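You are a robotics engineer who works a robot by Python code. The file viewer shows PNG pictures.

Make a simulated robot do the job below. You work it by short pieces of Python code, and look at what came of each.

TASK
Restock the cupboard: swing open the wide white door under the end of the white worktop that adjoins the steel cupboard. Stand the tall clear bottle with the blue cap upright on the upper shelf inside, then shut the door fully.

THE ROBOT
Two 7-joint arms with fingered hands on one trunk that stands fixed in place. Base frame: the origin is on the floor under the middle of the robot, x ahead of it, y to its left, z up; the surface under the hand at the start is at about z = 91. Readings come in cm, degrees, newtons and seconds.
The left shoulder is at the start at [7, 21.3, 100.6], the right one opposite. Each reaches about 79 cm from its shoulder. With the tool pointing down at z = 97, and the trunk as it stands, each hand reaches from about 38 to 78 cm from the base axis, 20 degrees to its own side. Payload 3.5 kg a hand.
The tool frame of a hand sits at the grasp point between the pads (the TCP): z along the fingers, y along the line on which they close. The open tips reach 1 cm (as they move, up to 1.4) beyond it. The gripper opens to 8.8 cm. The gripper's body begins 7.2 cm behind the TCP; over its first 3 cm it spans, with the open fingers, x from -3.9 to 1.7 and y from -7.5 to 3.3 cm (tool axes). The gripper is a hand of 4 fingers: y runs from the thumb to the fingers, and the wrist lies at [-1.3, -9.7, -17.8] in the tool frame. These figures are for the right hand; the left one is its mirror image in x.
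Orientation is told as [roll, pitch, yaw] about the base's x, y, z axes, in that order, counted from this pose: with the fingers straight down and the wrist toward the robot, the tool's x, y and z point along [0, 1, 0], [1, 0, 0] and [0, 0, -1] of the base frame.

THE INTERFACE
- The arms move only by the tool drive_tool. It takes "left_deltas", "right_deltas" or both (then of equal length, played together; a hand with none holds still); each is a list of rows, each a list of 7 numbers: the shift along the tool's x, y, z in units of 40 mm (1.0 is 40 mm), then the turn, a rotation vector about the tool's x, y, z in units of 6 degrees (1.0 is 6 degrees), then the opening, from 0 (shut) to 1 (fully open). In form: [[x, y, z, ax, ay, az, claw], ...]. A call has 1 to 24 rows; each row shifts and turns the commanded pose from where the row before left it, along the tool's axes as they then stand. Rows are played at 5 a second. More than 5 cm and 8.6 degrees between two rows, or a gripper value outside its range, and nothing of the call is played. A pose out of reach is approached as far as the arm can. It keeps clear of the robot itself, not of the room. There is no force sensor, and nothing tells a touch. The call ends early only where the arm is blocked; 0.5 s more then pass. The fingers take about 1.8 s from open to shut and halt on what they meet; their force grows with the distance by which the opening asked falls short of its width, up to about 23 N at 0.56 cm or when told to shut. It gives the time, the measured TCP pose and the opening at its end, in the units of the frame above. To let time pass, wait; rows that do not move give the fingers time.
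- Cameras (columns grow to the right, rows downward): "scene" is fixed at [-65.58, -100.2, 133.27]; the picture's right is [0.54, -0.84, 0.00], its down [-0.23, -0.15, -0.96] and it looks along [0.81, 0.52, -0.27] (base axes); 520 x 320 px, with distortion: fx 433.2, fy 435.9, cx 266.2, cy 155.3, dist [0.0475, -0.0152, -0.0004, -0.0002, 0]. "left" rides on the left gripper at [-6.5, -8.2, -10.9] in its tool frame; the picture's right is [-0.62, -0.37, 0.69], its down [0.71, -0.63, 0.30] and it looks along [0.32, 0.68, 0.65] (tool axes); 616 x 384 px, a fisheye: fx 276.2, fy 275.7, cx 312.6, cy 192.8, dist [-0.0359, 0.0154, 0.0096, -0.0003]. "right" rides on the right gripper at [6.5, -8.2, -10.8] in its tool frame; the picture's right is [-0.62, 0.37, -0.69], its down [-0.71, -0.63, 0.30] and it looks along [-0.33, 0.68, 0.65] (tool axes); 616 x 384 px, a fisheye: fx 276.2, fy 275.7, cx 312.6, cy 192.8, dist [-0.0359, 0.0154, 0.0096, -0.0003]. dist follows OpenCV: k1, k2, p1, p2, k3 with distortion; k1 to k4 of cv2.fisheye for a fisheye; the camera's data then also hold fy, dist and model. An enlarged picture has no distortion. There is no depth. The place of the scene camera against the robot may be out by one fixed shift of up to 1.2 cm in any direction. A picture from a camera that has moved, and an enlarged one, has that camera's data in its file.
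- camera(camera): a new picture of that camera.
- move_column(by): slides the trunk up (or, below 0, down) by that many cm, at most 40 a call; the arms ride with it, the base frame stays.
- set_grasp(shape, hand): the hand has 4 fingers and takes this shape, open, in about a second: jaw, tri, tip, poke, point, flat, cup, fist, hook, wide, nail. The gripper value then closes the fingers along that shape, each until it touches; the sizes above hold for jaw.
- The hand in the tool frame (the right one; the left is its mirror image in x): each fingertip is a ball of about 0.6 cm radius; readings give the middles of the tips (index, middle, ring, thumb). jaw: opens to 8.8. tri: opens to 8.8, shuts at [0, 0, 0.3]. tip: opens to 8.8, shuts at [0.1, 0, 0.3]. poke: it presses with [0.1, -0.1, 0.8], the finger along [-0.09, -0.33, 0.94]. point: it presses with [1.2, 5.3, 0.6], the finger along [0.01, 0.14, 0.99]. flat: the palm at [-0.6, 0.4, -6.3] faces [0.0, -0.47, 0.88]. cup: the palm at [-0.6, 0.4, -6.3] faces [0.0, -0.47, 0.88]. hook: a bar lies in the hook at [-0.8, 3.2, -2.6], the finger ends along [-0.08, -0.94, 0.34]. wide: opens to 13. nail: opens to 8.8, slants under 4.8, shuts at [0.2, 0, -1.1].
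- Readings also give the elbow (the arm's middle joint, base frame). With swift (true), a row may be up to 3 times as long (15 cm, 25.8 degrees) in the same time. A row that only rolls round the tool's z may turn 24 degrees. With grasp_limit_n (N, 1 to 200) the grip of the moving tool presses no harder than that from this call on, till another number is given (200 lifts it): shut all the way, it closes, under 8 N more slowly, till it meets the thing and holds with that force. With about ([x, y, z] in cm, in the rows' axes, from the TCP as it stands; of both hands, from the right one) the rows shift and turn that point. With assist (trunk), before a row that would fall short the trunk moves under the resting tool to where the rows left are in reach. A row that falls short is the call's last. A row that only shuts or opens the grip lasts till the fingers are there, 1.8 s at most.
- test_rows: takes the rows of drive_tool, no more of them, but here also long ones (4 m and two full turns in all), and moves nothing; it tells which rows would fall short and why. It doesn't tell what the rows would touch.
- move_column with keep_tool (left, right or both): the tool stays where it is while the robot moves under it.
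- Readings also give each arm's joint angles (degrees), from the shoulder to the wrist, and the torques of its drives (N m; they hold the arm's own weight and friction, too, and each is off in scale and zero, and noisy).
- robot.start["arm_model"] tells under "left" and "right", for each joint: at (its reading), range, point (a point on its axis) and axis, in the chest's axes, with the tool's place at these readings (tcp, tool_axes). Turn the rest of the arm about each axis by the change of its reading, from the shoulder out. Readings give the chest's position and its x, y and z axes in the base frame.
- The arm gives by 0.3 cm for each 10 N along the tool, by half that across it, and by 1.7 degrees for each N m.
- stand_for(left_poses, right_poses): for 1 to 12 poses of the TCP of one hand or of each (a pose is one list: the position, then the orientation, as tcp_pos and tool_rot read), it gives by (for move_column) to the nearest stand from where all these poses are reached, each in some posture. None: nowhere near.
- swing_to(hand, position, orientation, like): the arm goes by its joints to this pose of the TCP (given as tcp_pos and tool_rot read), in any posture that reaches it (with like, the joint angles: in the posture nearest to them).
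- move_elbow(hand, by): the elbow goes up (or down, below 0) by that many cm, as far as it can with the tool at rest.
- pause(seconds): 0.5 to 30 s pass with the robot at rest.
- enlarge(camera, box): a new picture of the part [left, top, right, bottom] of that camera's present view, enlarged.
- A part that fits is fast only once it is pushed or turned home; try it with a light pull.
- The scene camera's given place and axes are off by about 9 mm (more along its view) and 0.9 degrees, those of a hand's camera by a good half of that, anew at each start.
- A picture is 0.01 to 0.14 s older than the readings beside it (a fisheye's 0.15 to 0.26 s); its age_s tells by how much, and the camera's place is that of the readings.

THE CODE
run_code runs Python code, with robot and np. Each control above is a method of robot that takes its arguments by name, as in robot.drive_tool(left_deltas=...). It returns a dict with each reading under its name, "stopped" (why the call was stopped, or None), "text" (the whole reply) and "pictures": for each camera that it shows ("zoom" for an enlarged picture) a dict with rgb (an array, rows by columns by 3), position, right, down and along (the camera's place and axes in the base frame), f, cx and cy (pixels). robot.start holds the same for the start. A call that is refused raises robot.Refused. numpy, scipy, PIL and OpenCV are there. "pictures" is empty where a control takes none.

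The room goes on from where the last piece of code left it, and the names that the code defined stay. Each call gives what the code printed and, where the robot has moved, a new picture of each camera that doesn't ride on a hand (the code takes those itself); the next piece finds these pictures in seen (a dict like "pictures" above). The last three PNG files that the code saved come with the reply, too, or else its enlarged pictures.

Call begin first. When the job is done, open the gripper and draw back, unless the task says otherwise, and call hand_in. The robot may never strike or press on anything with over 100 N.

Request:
begin()

```text
The code runs in /workdir/runs/start0.
clock: 0.0
left_tcp_pos: [48.64, 2.17, 121.11]
left_tool_rot: [0.2, 0.0, 0.0]
left_grip_width: 8.78
left_shape: jaw
left_fingertips: [[-0.5, 4.95, 0.25], [1.0, 4.92, 0.28], [2.28, 5.09, 0.01], [-0.04, -5.01, 0.1]]
left_joint angles: [166.6, -12.9, 33.3, 53.3, 55.3, -68.3, -22.2]
left_joint torques: [8.5, 5.98, -0.73, -5.42, -0.27, 0.3, 0.0]
left_elbow: [16.18, 13.36, 127.86]
right_tcp_pos: [41.43, -38.07, 119.57]
right_tool_rot: [0.1, 0.0, -0.1]
right_grip_width: 8.78
right_shape: jaw
right_fingertips: [[0.51, 4.92, 0.24], [-0.94, 5.01, 0.34], [-2.3, 4.97, -0.09], [0.04, -4.98, 0.08]]
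right_joint angles: [169.8, 1.8, -60.9, 67.1, -82.5, -50.5, 29.2]
right_joint torques: [7.94, -5.5, -0.99, -4.98, 0.28, 0.46, 0.0]
right_elbow: [13.46, -24.71, 129.34]
trunk travel left (down, up): [-56.9, 27.1]
chest position: [0.17, -0.14, 100.61]
chest axes: [[1.0, -0.0002, -0.0022], [0.0002, 1.0, 0.0012], [0.0022, -0.0012, 1.0]]
at 0 s; pictures: scene
```

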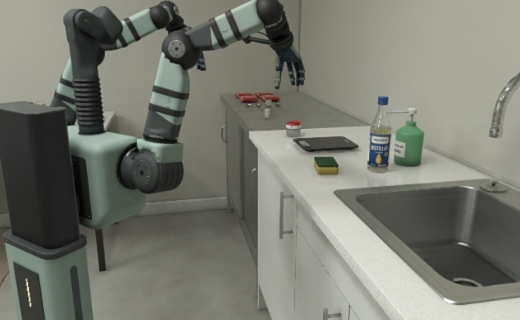

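```python
from PIL import Image
import cv2, json
print(robot.start.keys())
print(robot.start['arm_model'])
def save(p,name,scale=1):
    im=Image.fromarray(np.asarray(p['rgb']).astype(np.uint8))
    if scale!=1: im=im.resize((int(im.width*scale),int(im.height*scale)),Image.LANCZOS)
    im.save(name)
L=robot.camera(camera='left'); R=robot.camera(camera='right')
print(L['text'])
pl=L['pictures']['left']; pr=R['pictures']['right']
print({k:v for k,v in pl.items() if k!='rgb'})
save(pl,'l.png',1.6); save(pr,'r.png',1.6)
ps=robot.start['pictures']['scene']
print({k:v for k,v in ps.items() if k!='rgb'})
save(ps,'s.png',2.5)
```

```text
dict_keys(['stopped', 'text', 'clock', 'left_tcp_pos', 'left_tool_rot', 'left_grip_width', 'left_shape', 'left_fingertips', 'left_joint angles', 'left_joint torques', 'left_elbow', 'right_tcp_pos', 'right_tool_rot', 'right_grip_width', 'right_shape', 'right_fingertips', 'right_joint angles', 'right_joint torques', 'right_elbow', 'trunk travel left (down, up)', 'chest position', 'chest axes', 'pictures', 'arm_model'])
{'left': {'at': [166.58, -12.88, 33.26, 53.35, 55.34, -68.3, -22.22], 'range': [[-66.0, 170.0], [-23.0, 147.0], [-147.0, 147.0], [2.0, 144.0], [-84.0, 84.0], [-115.0, 115.0], [-172.0, 172.0]], 'point': [[6.78, 14.67, 0.01], [6.78, 21.41, 0.0], [8.77, 19.45, 8.41], [15.67, 13.32, 27.11], [31.77, 1.29, 36.88], [38.34, 3.83, 38.51], [41.67, 3.82, 34.13]], 'axis': [[0.0, -1.0, 0.0012], [-0.9732, 0.0003, 0.2299], [-0.2242, 0.2218, -0.949], [0.5766, 0.8152, 0.0543], [-0.2892, 0.1414, 0.9468], [0.3007, -0.9256, 0.2301], [-0.6047, 0.0016, 0.7965]], 'slides': [False, False, False, False, False, False, False], 'tcp': [48.09, 2.53, 20.76], 'tool_axes': [[0.0005, 1.0, -0.0015], [1.0, -0.0005, 0.0036], [0.0036, -0.0015, -1.0]]}, 'right': {'at':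 [169.79, 1.84, -60.91, 67.06, -82.54, -50.46, 29.19], 'range': [[-66.0, 170.0], [-23.0, 147.0], [-147.0, 147.0], [2.0, 144.0], [-84.0, 84.0], [-115.0, 115.0], [-172.0, 172.0]], 'point': [[6.78, -14.41, 0.05], [6.78, -21.16, 0.06], [8.33, -21.44, 8.77], [13.32, -24.6, 28.77], [24.43, -41.8, 37.74], [31.09, -39.08, 37.01], [34.42, -39.09, 32.63]], 'axis': [[0.0, -1.0, 0.0012], [0.9845, -0.0002, -0.1752], [0.1751, -0.031, 0.9841], [0.8631, 0.4857, -0.1383], [0.0234, -0.3119, -0.9498], [0.3882, -0.8727, 0.2962], [0.6045, -0.0015, -0.7966]], 'slides': [False, False, False, False, False, False, False], 'tcp': [40.84, -37.85, 19.26], 'tool_axes': [[0.0003, 1.0, -0.0016], [1.0, -0.0003, 0.0034], [0.0034, -0.0016, -1.0]]}}
taken
{'position': array([ 40.48,  -4.41, 131.89]), 'right': array([-0.3702, -0.6177, -0.6938]), 'down': array([-0.629 ,  0.7163, -0.302 ]), 'along': array([ 0.6836,  0.3246, -0.6538]), 'f': 276.2, 'cx': 312.6, 'cy': 192.8, 'fy': 275.7, 'dist': array([-0.0359,  0.0154,  0.0096, -0.0003]), 'model': 'fisheye', 'age_s': 0.169}
{'position': array([ -65.58, -100.2 ,  133.27]), 'right': array([ 0.5423, -0.8402,  0.    ]), 'down': array([-0.2293, -0.148 , -0.9621]), 'along': array([ 0.8083,  0.5217, -0.2729]), 'f': 433.2, 'cx': 266.2, 'cy': 155.3, 'fy': 435.9, 'dist': array([ 0.0475, -0.0152, -0.0004, -0.0002,  0.    ]), 'model': 'radial', 'age_s': 0.058}
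at 0 s; pictures: l.png, r.png, s.png
```

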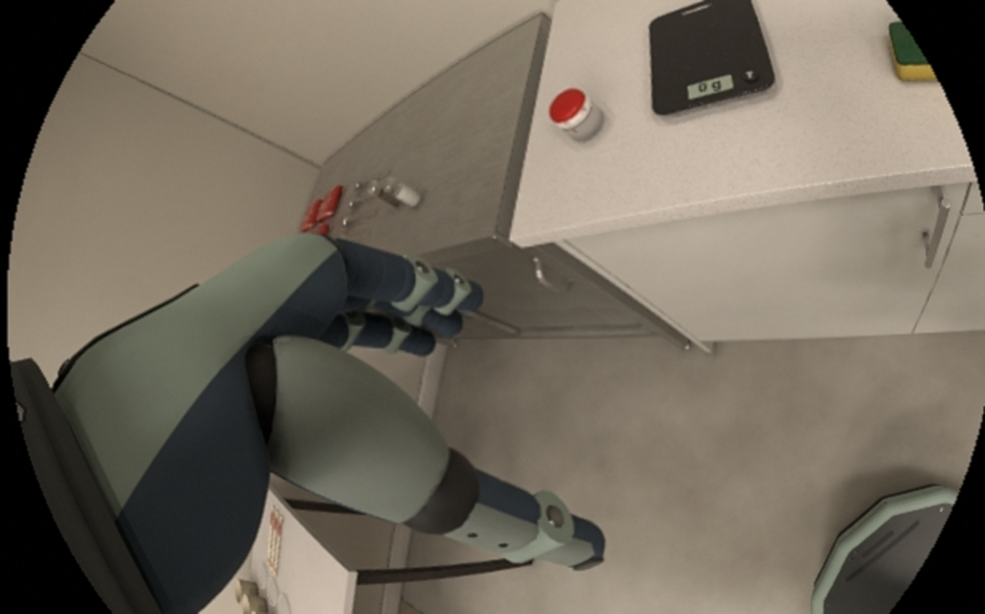

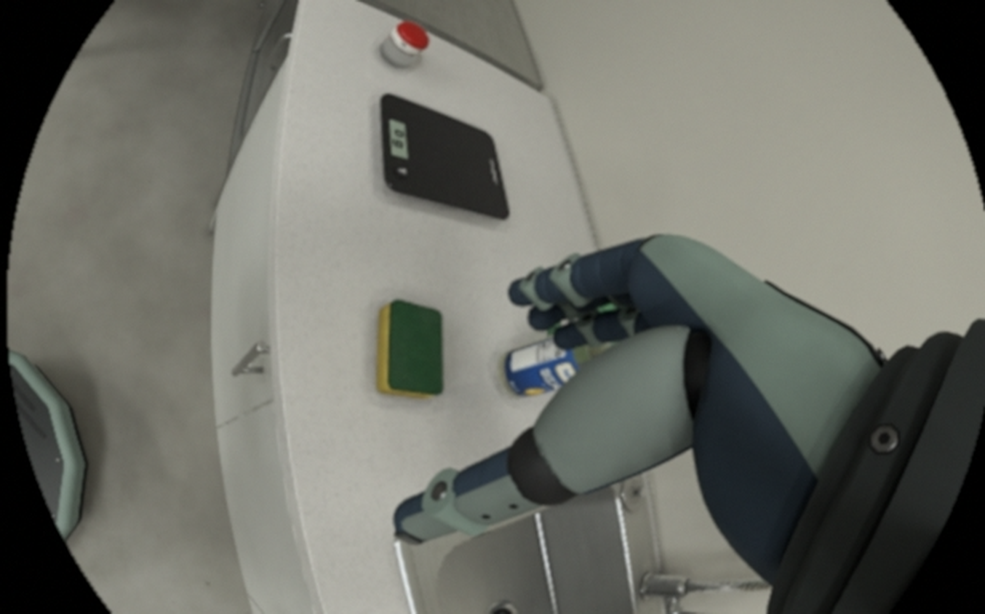

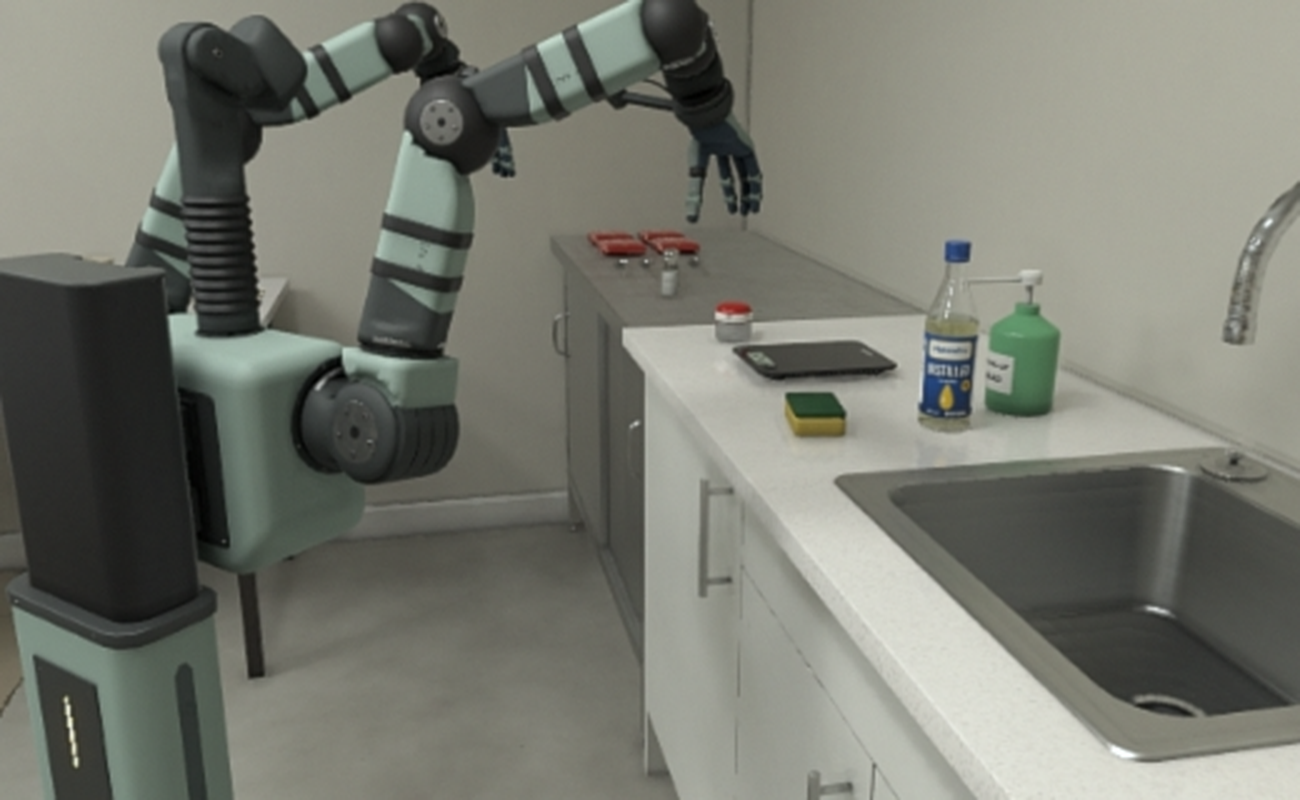

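```python
from scipy.spatial.transform import Rotation as Rot
np.set_printoptions(precision=2,suppress=True)
def ray(p,u,v):
    fx=p['f']; fy=p.get('fy',fx); K=np.array([[fx,0,p['cx']],[0,fy,p['cy']],[0,0,1.]])
    pt=np.array([[[u,v]]],float)
    m=p.get('model')
    if m=='fisheye':
        xd=(u-p['cx'])/fx; yd=(v-p['cy'])/fy; td=np.hypot(xd,yd); k=p['dist']; t=td
        for _ in range(30):
            t=td/(1+k[0]*t**2+k[1]*t**4+k[2]*t**6+k[3]*t**8)
        d=np.array([xd/td*np.sin(t),yd/td*np.sin(t),np.cos(t)]) if td>1e-9 else np.array([0,0,1.])
    elif m=='radial':
        q=cv2.undistortPoints(pt,K,np.array(p['dist'],float))[0,0]; d=np.array([q[0],q[1],1])
    else:
        d=np.array([(u-p['cx'])/fx,(v-p['cy'])/fy,1])
    w=d[0]*np.array(p['right'])+d[1]*np.array(p['down'])+d[2]*np.array(p['along'])
    return np.array(p['position'],float), w/np.linalg.norm(w)
def proj(p,X):
    X=np.array(X,float)-np.array(p['position']); c=np.array([X@p['right'],X@p['down'],X@p['along']])
    fx=p['f']; fy=p.get('fy',fx); m=p.get('model')
    if m=='fisheye':
        r=np.hypot(c[0],c[1]); t=np.arctan2(r,c[2]); k=p['dist']; td=t*(1+k[0]*t**2+k[1]*t**4+k[2]*t**6+k[3]*t**8)
        x,y=c[0]/r*td,c[1]/r*td
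    elif m=='radial':
        x,y=c[0]/c[2],c[1]/c[2]; k1,k2,p1,p2,k3=p['dist']; r2=x*x+y*y; s=1+k1*r2+k2*r2*r2+k3*r2**3
        x,y=x*s+2*p1*x*y+p2*(r2+2*x*x), y*s+p1*(r2+2*y*y)+2*p2*x*y
    else: x,y=c[0]/c[2],c[1]/c[2]
    return np.array([fx*x+p['cx'],fy*y+p['cy']])
def onz(p,u,v,z):
    o,d=ray(p,u,v); return o+d*(z-o[2])/d[2]
def tri(*obs):
    A=np.zeros((3,3));b=np.zeros(3);rs=[]
    for p,u,v in obs:
        o,d=ray(p,u,v); M=np.eye(3)-np.outer(d,d); A+=M; b+=M@o; rs.append((o,M))
    X=np.linalg.solve(A,b); return X,[round(float(np.linalg.norm(M@(X-o))),2) for o,M in rs]
s=2.5;h=1.6
print('red lid',tri((ps,733/s,308/s),(pl,568/h,104/h),(pr,411/h,36/h)))
print('handle top',tri((ps,704/s,481/s),(pl,945/h,205/h),(pr,258/h,345/h)))
print('handle bot',tri((ps,703/s,597/s),(pl,928/h,267/h),(pr,235/h,375/h)))
print('corner',tri((ps,624/s,330/s),(pl,510/h,234/h)))
for n,(u,v) in dict(c=(624,330),e1=(800,560),e2=(1020,800),back=(930,315),bottle=(946,425),soap=(1020,405),sponge=(815,432)).items():
    print(n,onz(ps,u/s,v/s,91))
for n,(u,v) in dict(c=(510,234),e1=(750,190),e2=(970,165)).items():
    print(n,onz(pl,u/h,v/h,91))
for n,(u,v) in dict(c=(290,60),e1=(275,300),e2=(315,580)).items():
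    print(n,onz(pr,u/h,v/h,91))
z1=robot.enlarge(camera='scene',box=[230,120,390,320]); 
z2=robot.enlarge(camera='scene',box=[340,85,440,185])
print({k:v for k,v in z2['pictures']['zoom'].items() if k!='rgb'}, z2['pictures']['zoom']['rgb'].shape)
```

```text
red lid (array([ 92.84, -12.03,  96.71]), [0.75, 0.84, 0.21])
handle top (array([ 49.53, -32.16,  83.19]), [0.44, 0.53, 0.55])
handle bot (array([ 49.51, -32.27,  66.38]), [0.31, 0.31, 0.5])
corner (array([91.13,  8.67, 90.71]), [1.19, 1.19])
c [87.05  7.02 91.  ]
e1 [ 18.05 -60.92  91.  ]
e2 [ -5.58 -87.24  91.  ]
back [128.23 -33.89  91.  ]
bottle [ 64.66 -58.69  91.  ]
soap [ 78.64 -64.1   91.  ]
sponge [ 53.01 -45.94  91.  ]
c [92.27  8.06 91.  ]
e1 [ 66.02 -16.87  91.  ]
e2 [ 48.01 -33.69  91.  ]
c [75.16 -6.   91.  ]
e1 [ 51.7  -29.97  91.  ]
e2 [ 33.12 -48.79  91.  ]
{'position': array([ -65.58, -100.2 ,  133.27]), 'right': array([ 0.54, -0.84,  0.  ]), 'down': array([-0.23, -0.15, -0.96]), 'along': array([ 0.81,  0.52, -0.27]), 'f': 1401.6, 'cx': -138.4, 'cy': 225.4, 'age_s': 0.058} (321, 520, 3)
at 0 s; pictures: 004_zoom.png, 005_zoom.png
```

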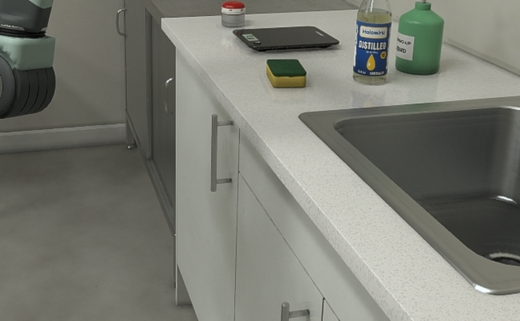

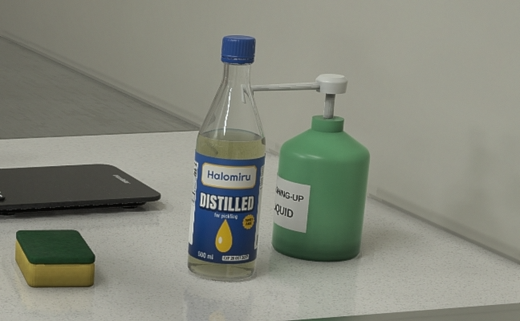

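```python
import time
R0=np.array([[0,1,0],[1,0,0],[0,0,-1.]])
def rpy2R(r): return Rot.from_euler('xyz',r,degrees=True).as_matrix()@R0
def R2rpy(R): return Rot.from_matrix(R@R0.T).as_euler('xyz',degrees=True)
ST=dict(robot.start)
def upd(r):
    for k,v in r.items():
        if k not in('pictures',): ST[k]=v
    return r
def pose(h): return np.array(ST[h+'_tcp_pos'],float), rpy2R(ST[h+'_tool_rot'])
p,Rm=pose('left'); print(p+Rm@np.array([-6.5,-8.2,-10.9]), pl['position'])
AM=robot.start['arm_model']
def fk(h,q,chest=None,full=False):
    m=AM[h]; Rr=np.eye(3); t=np.zeros(3); pts=[]; axs=[]
    for i in range(7):
        a=np.array(m['axis'][i]); a=a/np.linalg.norm(a); c=np.array(m['point'][i])
        pts.append(Rr@c+t); axs.append(Rr@a)
        Ri=Rot.from_rotvec(a*np.radians(q[i]-m['at'][i])).as_matrix()
        t=t+Rr@(c-Ri@c); Rr=Rr@Ri
    P=Rr@np.array(m['tcp'])+t; Rt=Rr@np.array(m['tool_axes']).T
    C=np.array(ST['chest position'] if chest is None else chest,float)
    if full: return P+C,Rt,np.array(pts)+C,np.array(axs)
    return P+C,Rt
print(fk('left',ST['left_joint angles']),pose('left'))
for hh in('left','right'):
    print(fk(hh,[0,0,0,0,0,0,0],full=True))
# base outline
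for (u,v) in [(815,590),(830,550),(880,505),(930,487),(955,490)]:
    print([onz(pl,u/h,v/h,z) for z in (0,10,20)])
for (u,v) in [(10,352),(40,370),(70,415),(85,470),(75,525)]:
    print([onz(pr,u/h,v/h,z) for z in (0,10,20)])
print('door bottom hinge side',tri((ps,648/s,715/s),(pl,700/h,343/h)))
print('side foot',tri((ps,648/s,775/s),(pl,712/h,352/h)))
print('door top handle side',tri((ps,744/s,505/s),(pl,969/h,183/h)))
```

```text
[ 40.44  -4.37 131.99] [ 40.48  -4.41 131.89]
(array([ 48.25,   2.34, 121.41]), array([[ 0.,  1.,  0.],
       [ 1., -0., -0.],
       [-0.,  0., -1.]])) (array([ 48.64,   2.17, 121.11]), array([[ 0.,  1.,  0.],
       [ 1.,  0.,  0.],
       [ 0.,  0., -1.]]))
(array([ 4.15, 19.92, 21.67]), array([[ 0. ,  0.8, -0.6],
       [ 1. , -0. , -0. ],
       [-0. , -0.6, -0.8]]), array([[  6.95,  14.53, 100.62],
       [  6.95,  21.27, 100.61],
       [  6.97,  21.26,  91.75],
       [  4.12,  21.24,  71.09],
       [  7.06,  21.22,  48.94],
       [  7.08,  21.21,  41.71],
       [  7.09,  21.2 ,  36.21]]), array([[ 0., -1.,  0.],
       [ 1.,  0.,  0.],
       [-0.,  0.,  1.],
       [-0.,  1., -0.],
       [ 1., -0.,  0.],
       [-0., -1.,  0.],
       [-0.,  0.,  1.]]))
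(array([  4.16, -20.14,  21.73]), array([[-0. ,  0.8, -0.6],
       [ 1. , -0. , -0. ],
       [-0. , -0.6, -0.8]]), array([[  6.95, -14.55, 100.66],
       [  6.95, -21.3 , 100.67],
       [  6.97, -21.32,  91.81],
       [  4.12, -21.34,  71.16],
       [  7.07, -21.37,  49.  ],
       [  7.08, -21.37,  41.76],
       [  7.09, -21.38,  36.26]]), array([[ 0., -1.,  0.],
       [-1.,  0., -0.],
       [ 0., -0., -1.],
       [-0.,  1., -0.],
       [-1., -0., -0.],
       [ 0., -1.,  0.],
       [ 0., -0., -1.]]))
[array([15.01, 22.81,  0.  ]), array([16.95, 20.75, 10.  ]), array([18.88, 18.68, 20.  ])]
[array([22.13, 13.31,  0.  ]), array([23.53, 11.97, 10.  ]), array([24.92, 10.63, 20.  ])]
[array([22.85, -4.52,  0.  ]), array([24.19, -4.52, 10.  ]), array([25.52, -4.51, 20.  ])]
[array([ 16.75, -17.81,   0.  ]), array([ 18.55, -16.79,  10.  ]), array([ 20.35, -15.77,  20.  ])]
[array([ 11.18, -22.42,   0.  ]), array([ 13.4 , -21.06,  10.  ]), array([ 15.62, -19.69,  20.  ])]
[array([21.89, 18.41,  0.  ]), array([22.75, 14.58, 10.  ]), array([23.62, 10.74, 20.  ])]
[array([25.41,  8.77,  0.  ]), array([26.01,  5.68, 10.  ]), array([26.6 ,  2.58, 20.  ])]
[array([23.7 , -5.69,  0.  ]), array([24.43, -7.67, 10.  ]), array([25.15, -9.66, 20.  ])]
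[array([ 16.14, -18.11,   0.  ]), array([ 17.44, -19.14,  10.  ]), array([ 18.75, -20.17,  20.  ])]
[array([  2.94, -24.7 ,   0.  ]), array([  5.26, -25.23,  10.  ]), array([  7.58, -25.75,  20.  ])]
door bottom hinge side (array([92.71,  5.56, 12.31]), [0.47, 0.47])
side foot (array([93.39,  5.85, -1.71]), [0.67, 0.67])
door top handle side (array([ 48.75, -38.43,  81.08]), [0.04, 0.04])
at 0 s; pictures: none, as the robot has not moved
```

```python
def zoom(cam,box,name=None,scale=1):
    z=robot.enlarge(camera=cam,box=[int(round(b)) for b in box])['pictures']['zoom']
    if name: save(z,name,scale)
    return z
def zoomat(cam,p,X,w,name=None,scale=1):
    u,v=proj(p,X); W,H=(520,320) if cam=='scene' else (616,384)
    hh=w*H/W
    l=min(max(0,u-w/2),W-w); t=min(max(0,v-hh/2),H-hh)
    return zoom(cam,[l,t,l+w,t+hh],name,scale)
za=zoomat('scene',ps,[49.5,-32.2,75],100,'a.png',2)
zb=zoomat('right',pr,[49.5,-32.2,75],100,'b.png',1.6)
zc=zoomat('left',pl,[49.5,-32.2,75],100,'c.png',1.6)
for z in (za,zb,zc): print({k:v for k,v in z.items() if k!='rgb'}, z['rgb'].shape)
```

```text
{'position': array([ -65.58, -100.2 ,  133.27]), 'right': array([ 0.54, -0.84,  0.  ]), 'down': array([-0.23, -0.15, -0.96]), 'along': array([ 0.81,  0.52, -0.27]), 'f': 2253.9, 'cx': 177.8, 'cy': -145.3, 'age_s': 0.058} (321, 520, 3)
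{'position': array([ 33.17, -31.57, 130.36]), 'right': array([ 0.37, -0.62,  0.69]), 'down': array([-0.63, -0.71, -0.3 ]), 'along': array([ 0.68, -0.32, -0.65]), 'f': 1065.8, 'cx': 1069.5, 'cy': 130.9, 'age_s': 0.215} (616, 616, 3)
{'position': array([ 40.48,  -4.41, 131.89]), 'right': array([-0.37, -0.62, -0.69]), 'down': array([-0.63,  0.72, -0.3 ]), 'along': array([ 0.68,  0.32, -0.65]), 'f': 294.6, 'cx': -16.0, 'cy': 631.6, 'age_s': 0.169} (616, 616, 3)
at 0 s; pictures: a.png, b.png, c.png
```

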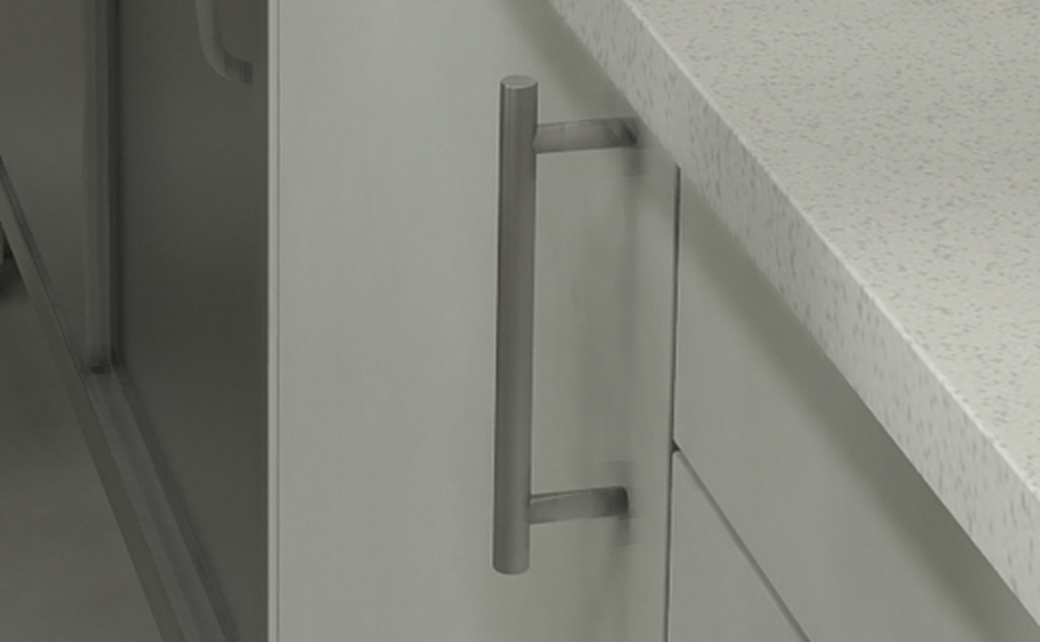

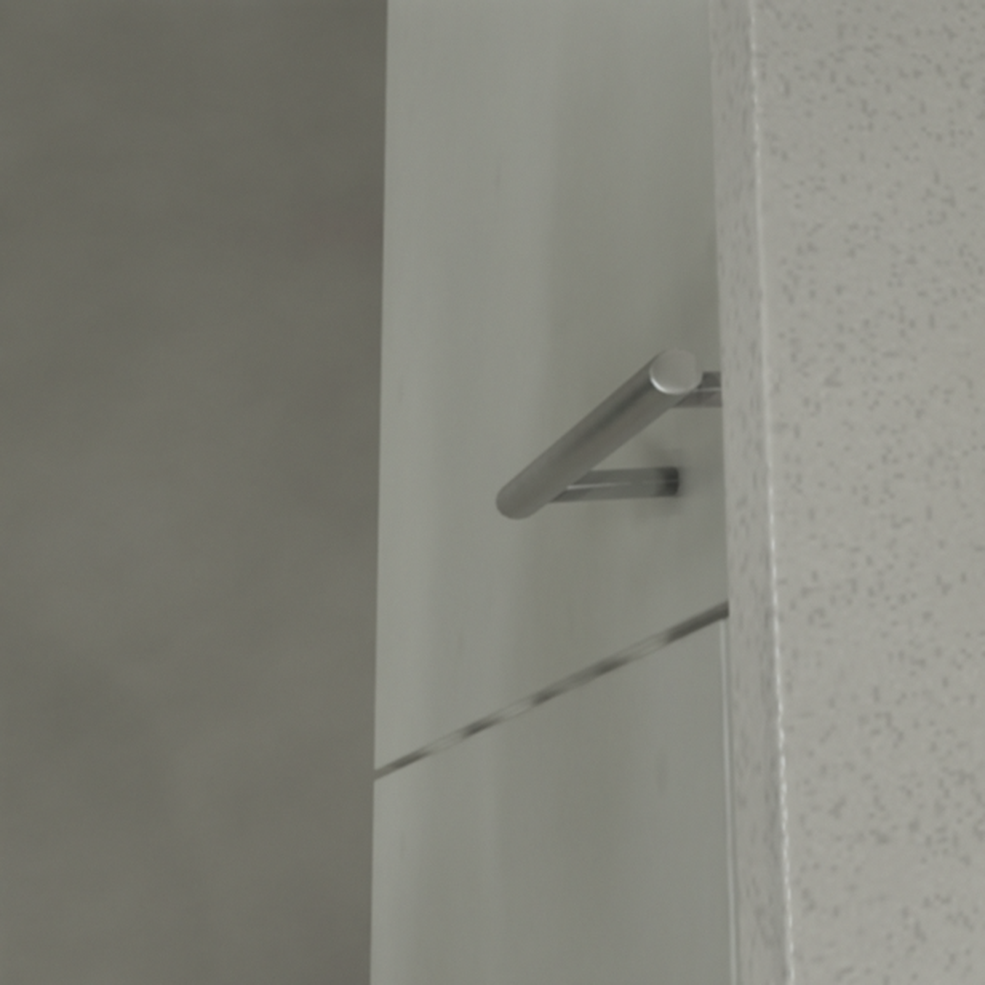

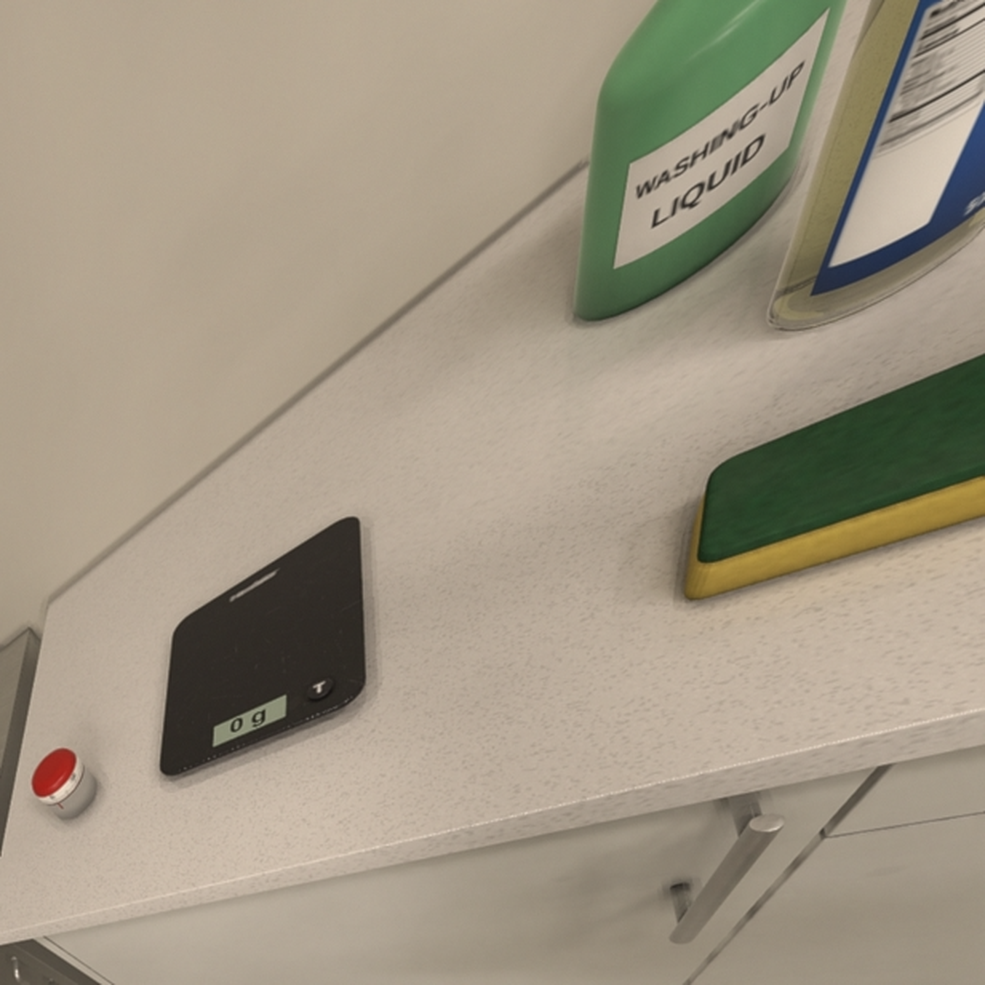

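```python
print('top',tri((zb,675/h,371/h),(zc,766/h,823/h)),tri((za,518/2,82/2),(zb,675/h,371/h),(zc,766/h,823/h)))
print('bot',tri((zb,516/h,501/h),(zc,682/h,936/h)),tri((za,511/2,568/2),(zb,516/h,501/h),(zc,682/h,936/h)))
print('post foot',tri((zb,675/h,481/h),(zc,680/h,889/h)),tri((za,625/2,499/2),(zb,675/h,481/h),(zc,680/h,889/h)))
print('gap/drawer',tri((zb,722/h,612/h),(zc,826/h,836/h)),tri((za,676/2,449/2),(zc,826/h,836/h)))
from scipy.optimize import least_squares
def ik(hd,P,R,q0,chest,margin=4,w=0.02):
    rg=np.array(AM[hd]['range']); lo=rg[:,0]+margin; hi=rg[:,1]-margin
    q0=np.clip(np.array(q0,float),lo+1e-3,hi-1e-3)
    def f(q):
        p,Rr=fk(hd,q,chest)
        return np.r_[p-P,Rot.from_matrix(Rr@R.T).as_rotvec()*30,(q-q0)*w*0.1]
    r=least_squares(f,q0,bounds=(lo,hi),max_nfev=60)
    return r.x,np.linalg.norm(r.fun[:6])
def Rh(hd,az,pitch=0,roll=0):
    # horizontal grasp, index finger up; az of tool z, pitch>0: fingers point down
    a=np.radians(az); pt=np.radians(pitch)
    z=np.array([np.cos(a)*np.cos(pt),np.sin(a)*np.cos(pt),-np.sin(pt)])
    y=np.array([-np.sin(a),np.cos(a),0])*(1 if hd=='left' else -1)
    R=np.c_[np.cross(y,z),y,z]
    return R@Rot.from_euler('z',roll,degrees=True).as_matrix()
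Hh=np.array([92.5,5.0]); hb=np.array([49.5,-32.2])
def hpos(th,z=75):
    a=np.radians(-th); M=np.array([[np.cos(a),-np.sin(a)],[np.sin(a),np.cos(a)]])
    return np.r_[Hh+M@(hb-Hh),z]
t0=time.time()
for cz in (75,85,95):
    q=[30,10,-40,60,0,0,0]
    print('chest',cz)
    for th,az in [(0,-50),(10,-55),(20,-60),(35,-70),(50,-80),(65,-90),(80,-100)]:
        q,e=ik('left',hpos(th),Rh('left',az),q,[0,0,cz])
        print(th,az,q.round(0),round(e,2),fk('left',q,[0,0,cz],True)[2][3])
print(time.time()-t0)
```

```text
top (array([ 49.34, -32.07,  85.01]), [0.25, 0.25]) (array([ 49.56, -32.33,  83.57]), [0.47, 0.55, 0.46])
bot (array([ 49.44, -32.05,  68.48]), [0.22, 0.22]) (array([ 49.64, -32.29,  66.63]), [0.48, 0.52, 0.47])
post foot (array([ 52.05, -34.66,  70.02]), [0.41, 0.41]) (array([ 52.26, -34.91,  68.64]), [0.36, 0.61, 0.43])
gap/drawer (array([ 48.59, -37.93,  75.16]), [0.29, 0.29]) (array([ 48.41, -38.86,  72.85]), [0.32, 0.32])
chest 75
0 -50 [ 89. -19.  88.  81.  -1.  83.   0.] 3.79 [33.74  9.07 74.68]
10 -55 [ 90. -11.  87. 103.  -1.  97.   2.] 0.0 [35.14 12.74 75.11]
20 -60 [ 92.   5.  86. 130.  -1. 102.   4.] 0.0 [36.41 21.03 76.02]
35 -70 [137.  -4.  51. 140.  80.  84. 140.] 8.54 [28.07 17.01 95.17]
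50 -80 [141. -19.   4. 140.  67. 111. 168.] 12.32 [26.62 11.61 94.74]
65 -90 [137. -19. -12. 140.  57. 111. 168.] 20.6 [27.98 12.39 93.67]
80 -100 [ 90.  42. -94.   6. -11. 111. 168.] 7.32 [26.83 43.26 75.05]
chest 85
0 -50 [ 85. -19.  74.  80. -10.  82.   4.] 4.8 [33.61  9.17 81.89]
10 -55 [ 92. -16.  65.  99. -13.  97.  12.] 0.0 [34.36 10.52 84.99]
20 -60 [106.  -8.  55. 125. -12. 104.  28.] 0.0 [35.07 15.07 91.22]
35 -70 [ 92.  16.  64. 140.  80. 111.  99.] 4.83 [35.91 26.95 84.88]
50 -80 [127. -19.   5. 140.  56. 111. 151.] 11.53 [30.69 11.6  99.55]
65 -90 [126. -19. -12. 140.  58. 111. 163.] 20.47 [31.2  12.39 99.2 ]
80 -100 [ 73.  41. -82.   6.   1. 111. 168.] 6.05 [26.11 42.99 78.68]
chest 95
0 -50 [ 60. -19.  69.  66. -54.  60. -38.] 6.81 [29.78  9.24 80.78]
10 -55 [ 37. -19.  79.  75. -80.  39. -80.] 0.0 [22.5   9.29 72.97]
20 -60 [ 28.   2.  82. 108. -80.  29. -96.] 0.0 [20.26 19.36 68.67]
35 -70 [ 34.  40.  72. 136. -70.  20. -82.] 0.0 [19.77 38.25 74.34]
50 -80 [ 44.  80.  73. 133. -44.  -8. -44.] 0.0 [11.49 50.03 88.81]
65 -90 [ 50.  87.  80. 103. -38. -41. -15.] 0.0 [ 9.69 50.76 91.9 ]
80 -100 [ 44.  64. 114.  45. -17. -87.  -9.] 0.0 [18.28 46.72 84.7 ]
0.7697720527648926
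at 0 s; pictures: none, as the robot has not moved
```

```python
for cz in (100,108):
  for name,path in [('A',[(0,-65),(10,-68),(20,-71),(30,-74),(40,-78),(50,-82),(60,-87),(70,-93),(80,-100)]),]:
    q=[30,-10,60,70,-60,30,-60]
    print('chest',cz,name)
    for th,az in path:
        q,e=ik('left',hpos(th,76),Rh('left',az),q,[0,0,cz],margin=8)
        F=fk('left',q,[0,0,cz],True)[2]
        print(th,az,'delta',az+45+th,q.round(0),round(e,2),F[3],F[5])
r=robot.stand_for(left_poses=[list(hpos(th,76))+list(R2rpy(Rh('left',az))) for th,az in path])
print(r['text'])
```

```text
chest 100 A
0 -65 delta -20 [ 47. -15.  81.  63. -47.  34. -46.] 4.33 [26.74 11.   80.7 ] [ 33.75 -15.51  76.24]
10 -68 delta -13 [ 42.  -8.  74.  79. -64.  36. -60.] 0.0 [25.67 14.67 78.16] [ 28.05 -11.31  74.73]
20 -71 delta -6 [ 42.   9.  67. 104. -74.  32. -71.] 0.0 [25.87 23.54 77.41] [24.42 -1.59 74.73]
30 -74 delta 1 [ 45.  28.  59. 121. -76.  23. -71.] 0.0 [24.82 33.24 79.65] [22.45  8.71 74.73]
40 -78 delta 7 [ 52.  51.  50. 129. -68.   8. -59.] 0.0 [21.79 42.84 86.05] [22.48 19.53 74.73]
50 -82 delta 13 [ 61.  71.  46. 124. -55. -11. -41.] 0.0 [15.89 48.69 92.77] [24.29 30.29 74.73]
60 -87 delta 18 [ 67.  80.  49. 108. -49. -31. -23.] 0.0 [12.58 50.14 95.5 ] [28.18 40.89 74.73]
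70 -93 delta 22 [ 56.  74.  64.  76. -63. -50.   5.] 0.0 [15.04 49.01 92.96] [34.09 50.95 74.73]
80 -100 delta 25 [ 43.  54. 115.  29. -22. -94.  -8.] 0.0 [20.95 43.75 86.61] [41.94 60.08 74.73]
chest 108 A
0 -65 delta -20 [ 38. -15.  83.  54. -46.  22. -47.] 6.25 [23.54 10.98 85.88] [ 33.22 -13.89  77.9 ]
10 -68 delta -13 [ 31. -11.  78.  60. -59.  20. -53.] 0.0 [21.02 13.05 83.37] [ 28.05 -11.31  74.73]
20 -71 delta -6 [ 32.   9.  71.  87. -67.  19. -61.] 0.0 [21.72 23.16 82.44] [24.42 -1.59 74.73]
30 -74 delta 1 [ 34.  27.  64. 103. -69.  12. -61.] 0.0 [21.21 32.5  84.59] [22.45  8.71 74.73]
40 -78 delta 7 [ 39.  46.  58. 110. -67.  -0. -52.] 0.0 [19.71 40.74 89.6 ] [22.48 19.53 74.73]
50 -82 delta 13 [ 44.  60.  56. 105. -63. -15. -37.] 0.0 [17.21 45.87 94.88] [24.3  30.29 74.73]
60 -87 delta 18 [ 46.  66.  59.  88. -63. -32. -17.] 0.0 [15.82 47.45 97.07] [28.18 40.89 74.73]
70 -93 delta 22 [ 27.  59.  98.  54. -61. -62.   5.] 0.0 [15.13 45.29 92.54] [34.09 50.95 74.73]
80 -100 delta 25 [  44.   44.  111.   11.   -0. -100.  -34.] 2.37 [23.49 40.06 92.12] [40.15 58.61 76.29]
by: None
at 0 s; pictures: scene
```

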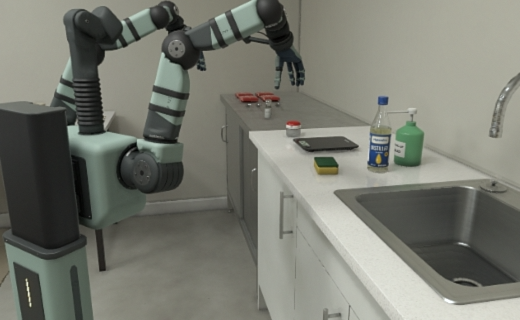

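```python
AZ=44.7
U=np.array([np.cos(np.radians(AZ)),np.sin(np.radians(AZ)),0]); N=np.array([-U[1],U[0],0])
def un(p): p=np.array(p); return np.array([p@U,p@N,p[2]])
def b(u,n,z): return U*u+N*n+np.array([0,0,z])
print(un([49.5,-32.2,75]),un([92.5,5,0]),un([52.2,-34.8,0]),un([48.5,-38.4,0]),un([92.27,8.06,91]),un([66.02,-16.87,91]),un([48.01,-33.69,91]),un([33.12,-48.79,91]))
for cz in (100,92):
  for pitch in (0,20):
    q=[30,10,-30,70,0,30,0]
    print('chest',cz,pitch)
    for th,az in [(0,-25),(5,-25),(10,-25),(15,-27),(20,-30),(25,-32)]:
        q,e=ik('right',hpos(th,76),Rh('right',az,pitch),q,[0,0,cz],margin=8)
        F=fk('right',q,[0,0,cz],True)[2]
        print(th,az,'delta',az+45+th,q.round(0),round(e,2),F[3],F[5])
```

```text
[ 12.54 -57.71  75.  ] [ 69.27 -61.51   0.  ] [ 12.63 -61.45   0.  ] [  7.46 -61.41   0.  ] [ 71.25 -59.17  91.  ] [ 35.06 -58.43  91.  ] [ 10.43 -57.72  91.  ] [-10.78 -57.98  91.  ]
chest 100 0
0 -25 delta 20 [  39.  -15. -105.   22.   41.  -77. -164.] 14.79 [ 25.98 -16.25  78.01] [ 48.5  -15.37  61.06]
5 -25 delta 25 [  39.  -15. -115.   10.   39.  -94. -164.] 16.17 [ 25.93 -16.1   78.  ] [46.6  -8.81 60.09]
10 -25 delta 30 [  33.  -15. -123.   10.   44.  -99. -164.] 17.31 [ 23.96 -15.9   76.47] [42.64 -7.71 57.35]
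15 -27 delta 33 [  28.  -15. -131.   10.   47. -106. -164.] 18.53 [ 22.28 -15.66  75.39] [39.1  -6.62 55.27]
20 -30 delta 35 [  26.  -15. -135.   10.   49. -107. -164.] 20.31 [ 21.18 -15.54  74.76] [36.83 -6.09 54.09]
25 -32 delta 38 [  23.  -15. -139.   10.   51. -107. -164.] 22.79 [ 20.12 -15.41  74.22] [34.6  -5.54 53.09]
chest 100 20
0 -25 delta 20 [ 58.  57.  90. 114.  -0. 107.  16.] 6.33 [ 22.38 -44.48  90.48] [ 38.3  -21.67  80.53]
5 -25 delta 25 [ 59.  59.  86. 120.  -0. 107.  19.] 9.51 [ 21.83 -44.96  90.8 ] [ 35.33 -20.73  80.63]
10 -25 delta 30 [ 59.  59.  83. 124.  -0. 107.  21.] 12.67 [ 21.85 -44.96  90.82] [ 32.93 -19.5   80.74]
15 -27 delta 33 [ 57.  57.  83. 126.  -0. 107.  23.] 16.42 [ 22.27 -44.29  89.87] [ 31.66 -17.93  80.42]
20 -30 delta 35 [ 54.  52.  85. 124.  -0. 107.  25.] 20.37 [ 23.26 -42.64  87.97] [ 31.43 -15.57  79.42]
25 -32 delta 38 [ 52.  43.  86. 118.  -0. 107.  27.] 23.73 [ 25.17 -39.21  85.39] [ 32.23 -11.61  77.59]
chest 92 0
0 -25 delta 20 [  51.  -15. -106.   17.   29.  -85. -164.] 19.19 [ 30.01 -16.23  74.31] [ 55.1  -13.22  60.38]
5 -25 delta 25 [  48.  -15. -113.   10.   32.  -96. -164.] 20.77 [ 29.24 -16.12  73.37] [52.58 -9.17 58.13]
10 -25 delta 30 [  42.  -15. -122.   10.   38. -101. -164.] 22.33 [ 27.3  -15.92  71.31] [48.75 -8.06 54.49]
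15 -27 delta 33 [  37.  -15. -130.   10.   42. -107. -164.] 23.75 [ 25.64 -15.69  69.84] [45.29 -6.98 51.71]
20 -30 delta 35 [  34.  -15. -133.   10.   44. -107. -164.] 25.54 [ 24.68 -15.6   69.09] [43.34 -6.53 50.33]
25 -32 delta 38 [  31.  -15. -137.   10.   46. -107. -164.] 27.86 [ 23.63 -15.45  68.34] [41.13 -5.93 48.95]
chest 92 20
0 -25 delta 20 [ 56.  65. 105. 123.  -0. 107.   3.] 7.9 [ 19.72 -46.64  84.16] [ 37.48 -23.38  80.09]
5 -25 delta 25 [ 55.  67. 102. 131.  -0. 107.   6.] 10.97 [ 18.57 -47.34  84.69] [ 34.06 -22.61  80.13]
10 -25 delta 30 [ 57.  68.  98. 136.  -0. 107.   9.] 14.07 [ 18.29 -47.57  85.05] [ 31.47 -21.59  80.14]
15 -27 delta 33 [ 57.  65.  95. 136.  -0. 107.  12.] 17.99 [ 19.52 -46.78  84.3 ] [ 31.05 -20.04  79.33]
20 -30 delta 35 [ 56.  62.  94. 136.  -0. 107.  14.] 22.19 [ 20.62 -45.82  83.17] [ 30.54 -18.37  78.65]
25 -32 delta 38 [ 56.  58.  94. 136.  -0. 107.  16.] 25.9 [ 21.96 -44.53  81.95] [ 29.93 -16.34  78.18]
at 0 s; pictures: none, as the robot has not moved
```

```python
def rod(a,t):
    K=np.array([[0,-a[2],a[1]],[a[2],0,-a[0]],[-a[1],a[0],0]]); return np.eye(3)+np.sin(t)*K+(1-np.cos(t))*K@K
MM={hd:dict(ax=[np.array(a)/np.linalg.norm(a) for a in AM[hd]['axis']],pt=np.array(AM[hd]['point']),at=np.array(AM[hd]['at']),tcp=np.array(AM[hd]['tcp']),R=np.array(AM[hd]['tool_axes']).T,rg=np.array(AM[hd]['range'])) for hd in('left','right')}
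def fk(hd,q,chest=None,full=False):
    m=MM[hd]; Rr=np.eye(3); t=np.zeros(3); pts=np.zeros((7,3)); axs=np.zeros((7,3)); d=np.radians(np.array(q)-m['at'])
    for i in range(7):
        a=m['ax'][i]; c=m['pt'][i]; pts[i]=Rr@c+t; axs[i]=Rr@a
        Ri=rod(a,d[i]); t=t+Rr@(c-Ri@c); Rr=Rr@Ri
    C=np.array(ST['chest position'] if chest is None else chest,float)
    P=Rr@m['tcp']+t+C; Rt=Rr@m['R']
    return (P,Rt,pts+C,axs) if full else (P,Rt)
def rv(R):
    c=np.clip((np.trace(R)-1)/2,-1,1); t=np.arccos(c); v=np.array([R[2,1]-R[1,2],R[0,2]-R[2,0],R[1,0]-R[0,1]]); n=np.linalg.norm(v)
    return v*(t/n) if n>1e-6 else (np.zeros(3) if c>0 else Rot.from_matrix(R).as_rotvec())
def ik2(hd,P,R,q0,chest,center=0.0,it=60):
    rg=MM[hd]['rg']; lo=rg[:,0]+1; hi=rg[:,1]-1; q=np.clip(np.array(q0,float),lo,hi)
    for k in range(it):
        p,Rr,pts,axs=fk(hd,q,chest,True)
        e=np.r_[P-p,rv(R@Rr.T)*25]; J=np.r_[np.cross(axs,p-pts).T,axs.T*25]
        free=np.ones(7)
        for _ in range(2):
            Jf=J*free; Ji=Jf.T@np.linalg.inv(Jf@Jf.T+np.eye(6)*(2 if k<it-10 else 0.2)); dq=Ji@e
            if center and k<it-10:
                g=(np.exp(-(q-lo)/12)-np.exp(-(hi-q)/12))*center
                dq=dq+(np.eye(7)-np.linalg.pinv(Jf)@Jf)@(g*free)
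            dq=np.degrees(dq); mx=np.abs(dq).max()
            if mx>20: dq*=20/mx
            bad=((q+dq<lo)&(q<=lo+1e-6))|((q+dq>hi)&(q>=hi-1e-6))
            if not bad.any(): break
            free[bad]=0
        q=np.clip(q+dq,lo,hi)
        if not center and np.linalg.norm(e)<0.02: break
    p,Rr=fk(hd,q,chest); return q,np.linalg.norm(np.r_[P-p,rv(R@Rr.T)*25])
def marg(hd,q):
    rg=MM[hd]['rg']; return float(np.minimum(q-rg[:,0],rg[:,1]-q).min())
rng=np.random.default_rng(0)
def ikm(hd,P,R,chest,n=6,seeds=()):
    out=[]
    sd=list(seeds)+[np.array([rng.uniform(-20,90),rng.uniform(0,70),rng.uniform(-40,90),rng.uniform(40,120),rng.uniform(-50,50),rng.uniform(-50,50),rng.uniform(-130,130)]) for _ in range(n)]
    for q0 in sd:
        q,e=ik2(hd,P,R,q0,chest,center=0.3,it=45)
        if e<0.3: out.append((marg(hd,q),q))
    out.sort(key=lambda x:-x[0]); return out
t0=time.time()
for cz in (90,105):
 for roll in (0,180):
  for pitch in (0,30):
   for d in ((20,35) if roll==0 else (-25,0)):
    res=[]
    for th in (0,20):
        o=ikm('right',hpos(th,76),Rh('right',-45-th+d,pitch,roll),[0,0,cz],n=4)
        res.append((round(o[0][0]),o[0][1].round(0)) if o else None)
    print(cz,roll,pitch,d,res)
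print(time.time()-t0)
```

```text
90 0 0 20 [None, None]
90 0 0 35 [None, None]
90 0 30 20 [(12, array([133., -11.,  16., 120.,  71.,   0., 147.])), None]
90 0 30 35 [(14, array([135.,  -7.,  14., 130.,  68.,  20., 146.])), None]
90 180 0 -25 [(1, array([ 15.,  15., 146., 126., -82.,  31.,  56.])), None]
90 180 0 0 [(8, array([ 24.,  65., 117., 136., -69.,  44., 112.])), None]
90 180 30 -25 [(12, array([142.,   5.,  16., 132.,  59.,  40., -21.])), None]
90 180 30 0 [(7, array([ 108.,   80.,   72.,  137.,   41.,   52., -123.])), None]
105 0 0 20 [None, None]
105 0 0 35 [None, None]
105 0 30 20 [(10, array([103., -13.,  11., 102.,  74.,   8., 157.])), None]
105 0 30 35 [(10, array([103., -11.,   8., 112.,  74.,  27., 160.])), None]
105 180 0 -25 [(4, array([  80.,   38.,   49.,  107.,   26.,  111., -109.])), None]
105 180 0 0 [(20, array([  7.,  51., 120., 111., -64.,  21., 122.])), (13, array([-16.,  -6., 132., 109., -71., -11.,  73.]))]
105 180 30 -25 [(14, array([108.,  -6.,   9., 117.,  70.,  50.,   3.])), None]
105 180 30 0 [(21, array([ 110.,   33.,   -7.,  122.,  -63.,   62., -148.])), (8, array([-15., -13., 135., 128., -76.,  17.,  66.]))]
1.7818174362182617
at 0 s; pictures: none, as the robot has not moved
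```

```python
t0=time.time()
for cz in (85,95,105):
 for roll in (0,180):
  for pitch in (0,30):
    print('chest',cz,'roll',roll,'pitch',pitch)
    for th in (0,20,40,60,75):
        res=[]
        for d in (-35,-20,0,20,35):
            o=ikm('left',hpos(th,76),Rh('left',-45-th+d,pitch,roll),[0,0,cz],n=4)
            res.append(round(o[0][0]) if o else -1)
        print('   ',th,res)
print(time.time()-t0)
```

```text
chest 85 roll 0 pitch 0
    0 [11, 2, -1, -1, -1]
    20 [22, 17, 17, 1, -1]
    40 [18, 6, -1, -1, -1]
    60 [31, 44, 29, 16, 4]
    75 [-1, -1, 19, 48, 49]
chest 85 roll 0 pitch 30
    0 [6, -1, -1, -1, -1]
    20 [19, 16, 12, -1, -1]
    40 [11, -1, -1, -1, -1]
    60 [39, 38, 23, 9, -1]
    75 [-1, 10, 33, 37, 41]
chest 85 roll 180 pitch 0
    0 [-1, 9, 14, 11, 4]
    20 [32, 25, 14, 9, 11]
    40 [9, 26, 19, 9, 5]
    60 [-1, -1, -1, 11, 28]
    75 [-1, -1, -1, -1, -1]
chest 85 roll 180 pitch 30
    0 [-1, 1, 9, 8, 2]
    20 [25, 28, 15, 19, 19]
    40 [16, 31, 10, 6, 7]
    60 [-1, -1, 5, 19, 29]
    75 [-1, -1, -1, -1, -1]
chest 95 roll 0 pitch 0
    0 [7, -1, -1, -1, -1]
    20 [33, 28, 27, 8, -1]
    40 [29, 19, 7, 2, 2]
    60 [27, 43, 37, 26, 16]
    75 [-1, -1, 14, 37, 6]
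chest 95 roll 0 pitch 30
    0 [8, 1, -1, -1, -1]
    20 [23, 19, 21, 1, -1]
    40 [16, 6, -1, -1, -1]
    60 [48, 42, 29, 13, 3]
    75 [-1, 12, 36, 60, 46]
chest 95 roll 180 pitch 0
    0 [-1, 4, 13, 11, 3]
    20 [30, 38, 28, 29, 24]
    40 [9, 25, 43, 26, 15]
    60 [-1, -1, -1, 11, 27]
    75 [-1, -1, -1, -1, -1]
chest 95 roll 180 pitch 30
    0 [-1, -1, 6, 3, 2]
    20 [24, 23, 22, 1, 22]
    40 [25, 37, 20, 4, 1]
    60 [6, 7, 14, 27, 33]
    75 [-1, -1, -1, -1, -1]
chest 105 roll 0 pitch 0
    0 [-1, -1, -1, -1, -1]
    20 [45, 42, 30, 11, -1]
    40 [44, 36, 28, 23, 24]
    60 [22, 37, 50, 43, 28]
    75 [-1, -1, -1, 30, 34]
chest 105 roll 0 pitch 30
    0 [5, -1, -1, -1, -1]
    20 [35, 31, 22, 8, -1]
    40 [29, 19, 9, 5, 7]
    60 [49, 52, 37, 24, 17]
    75 [-1, -1, 34, 59, 56]
chest 105 roll 180 pitch 0
    0 [-1, -1, 6, 5, -1]
    20 [20, 34, 37, 38, 39]
    40 [7, 20, 44, 38, 31]
    60 [-1, -1, -1, 10, 24]
    75 [-1, -1, -1, -1, -1]
chest 105 roll 180 pitch 30
    0 [-1, -1, 2, 4, 1]
    20 [19, 27, 20, 15, 18]
    40 [29, 41, 35, 22, 16]
    60 [11, 12, 19, 32, 35]
    75 [-1, -1, -1, -1, -1]
12.899116277694702
at 0 s; pictures: none, as the robot has not moved
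```

```python
for cz in (92,100):
  o=ikm('left',hpos(0,76),Rh('left',-42,0,180),[0,0,cz],n=14)
  seenq=[]
  for m_,q in o:
    if any(np.abs(q-x).max()<25 for x in seenq): continue
    seenq.append(q); print('chest',cz,'start',round(m_),q.round(0))
    for th,d in [(0,3),(10,5),(20,8),(30,12),(40,18),(50,27),(60,37),(66,43)]:
        q,e=ik2('left',hpos(th,76),Rh('left',-45-th+d,0,180),q,[0,0,cz],center=0.1)
        F=fk('left',q,[0,0,cz],True)[2]
        print('   ',th,d,q.round(0),round(e,1),F[3].round(0),F[5].round(0))
```

```text
chest 92 start 15 [ 59.  -8. 103.  68.   7.  -4. 145.]
    0 3 [ 58.  -9. 105.  68.   9.  -4. 143.] 0.0 [32. 14. 77.] [ 43. -13.  77.]
    10 5 [ 53.  10. 107.  94.  16.  -3. 145.] 0.0 [31. 24. 75.] [40. -4. 77.]
    20 8 [ 51.  28. 109. 111.  20. -11. 147.] 0.0 [29. 33. 75.] [38.  5. 77.]
    30 12 [ 51.  46. 110. 120.  20. -27. 149.] 0.0 [25. 41. 79.] [37. 15. 77.]
    40 18 [ 52.  64. 108. 120.  19. -46. 148.] 0.0 [20. 47. 83.] [38. 24. 77.]
    50 27 [ 56.  75. 106. 112.  22. -66. 143.] 0.0 [16. 49. 87.] [39. 34. 77.]
    60 37 [ 78.  76.  85.  94.  42. -85. 122.] 0.0 [16. 49. 90.] [41. 44. 77.]
    66 43 [ 101.   69.   53.   79.   36. -100.  118.] 0.0 [19. 48. 93.] [43. 49. 77.]
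chest 92 start 5 [  92.  -18.   44.   63.  -39.   10. -159.]
    0 3 [  92.  -18.   44.   63.  -39.   10. -159.] 0.0 [34. 10. 91.] [ 43. -13.  77.]
    10 5 [ 103.  -11.   30.   88.  -59.   13. -166.] 0.0 [35. 14. 96.] [40. -4. 77.]
    20 8 [ 110.  -12.   10.  102.  -83.    9. -171.] 0.7 [35. 15. 99.] [38.  5. 78.]
    30 12 [ 112.    5.    6.  107.  -83.  -17. -171.] 3.2 [ 35.  24. 100.] [40. 14. 79.]
    40 18 [ 113.   10.  -15.  106.  -83.  -30. -171.] 12.0 [ 34.  27. 101.] [41. 26. 77.]
    50 27 [ 114.   42.   -2.  103.  -83.  -57. -171.] 1.5 [28. 41. 98.] [40. 35. 78.]
    60 37 [  94.   69.   39.   89.  -68.  -84. -159.] 0.0 [19. 48. 91.] [41. 44. 77.]
    66 43 [  51.   70.  103.   76.  -52. -104. -154.] 0.0 [17. 48. 84.] [43. 49. 77.]
chest 100 start 11 [ 53. -12.  99.  56.   2. -14. 140.]
    0 3 [ 52. -12. 100.  55.   3. -14. 138.] 0.0 [29. 13. 83.] [ 43. -13.  77.]
    10 5 [ 49.   9. 100.  84.   9. -12. 138.] 0.0 [29. 23. 81.] [40. -4. 77.]
    20 8 [ 47.  27. 101. 101.  13. -19. 138.] 0.0 [27. 32. 82.] [38.  5. 77.]
    30 12 [ 47.  44. 101. 110.  16. -32. 138.] 0.0 [24. 40. 85.] [37. 15. 77.]
    40 18 [ 50.  59.  99. 110.  19. -50. 135.] 0.0 [21. 45. 89.] [38. 24. 77.]
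    50 27 [ 55.  68.  95. 102.  25. -67. 128.] 0.0 [18. 48. 92.] [39. 34. 77.]
    60 37 [ 75.  68.  73.  84.  36. -87. 113.] 0.0 [20. 48. 96.] [41. 44. 77.]
    66 43 [  83.   63.   57.   69.   27. -101.  115.] 0.0 [22. 47. 97.] [43. 49. 77.]
chest 100 start 1 [  76.  -22.   38.   47.  -44.    3. -162.]
    0 3 [  76.  -22.   38.   47.  -44.    3. -162.] 0.0 [32.  9. 91.] [ 43. -13.  77.]
    10 5 [  89.  -15.   23.   75.  -63.   11. -167.] 0.0 [35. 13. 97.] [40. -4. 77.]
    20 8 [  95.  -13.    6.   88.  -83.    7. -171.] 1.4 [36. 15. 99.] [39.  4. 78.]
    30 12 [  95.    5.    7.   91.  -83.  -19. -171.] 4.0 [ 36.  24. 100.] [41. 14. 78.]
    40 18 [  97.   12.  -12.   90.  -83.  -28. -171.] 12.6 [ 36.  28. 101.] [42. 26. 77.]
    50 27 [  94.   44.   11.   87.  -83.  -61. -171.] 3.1 [28. 42. 99.] [41. 36. 78.]
    60 37 [  66.   63.   61.   75.  -72.  -89. -160.] 0.0 [21. 46. 92.] [41. 44. 77.]
    66 43 [  42.   61.  105.   62.  -53. -110. -161.] 0.0 [18. 46. 88.] [43. 49. 77.]
at 0 s; pictures: none, as the robot has not moved
```

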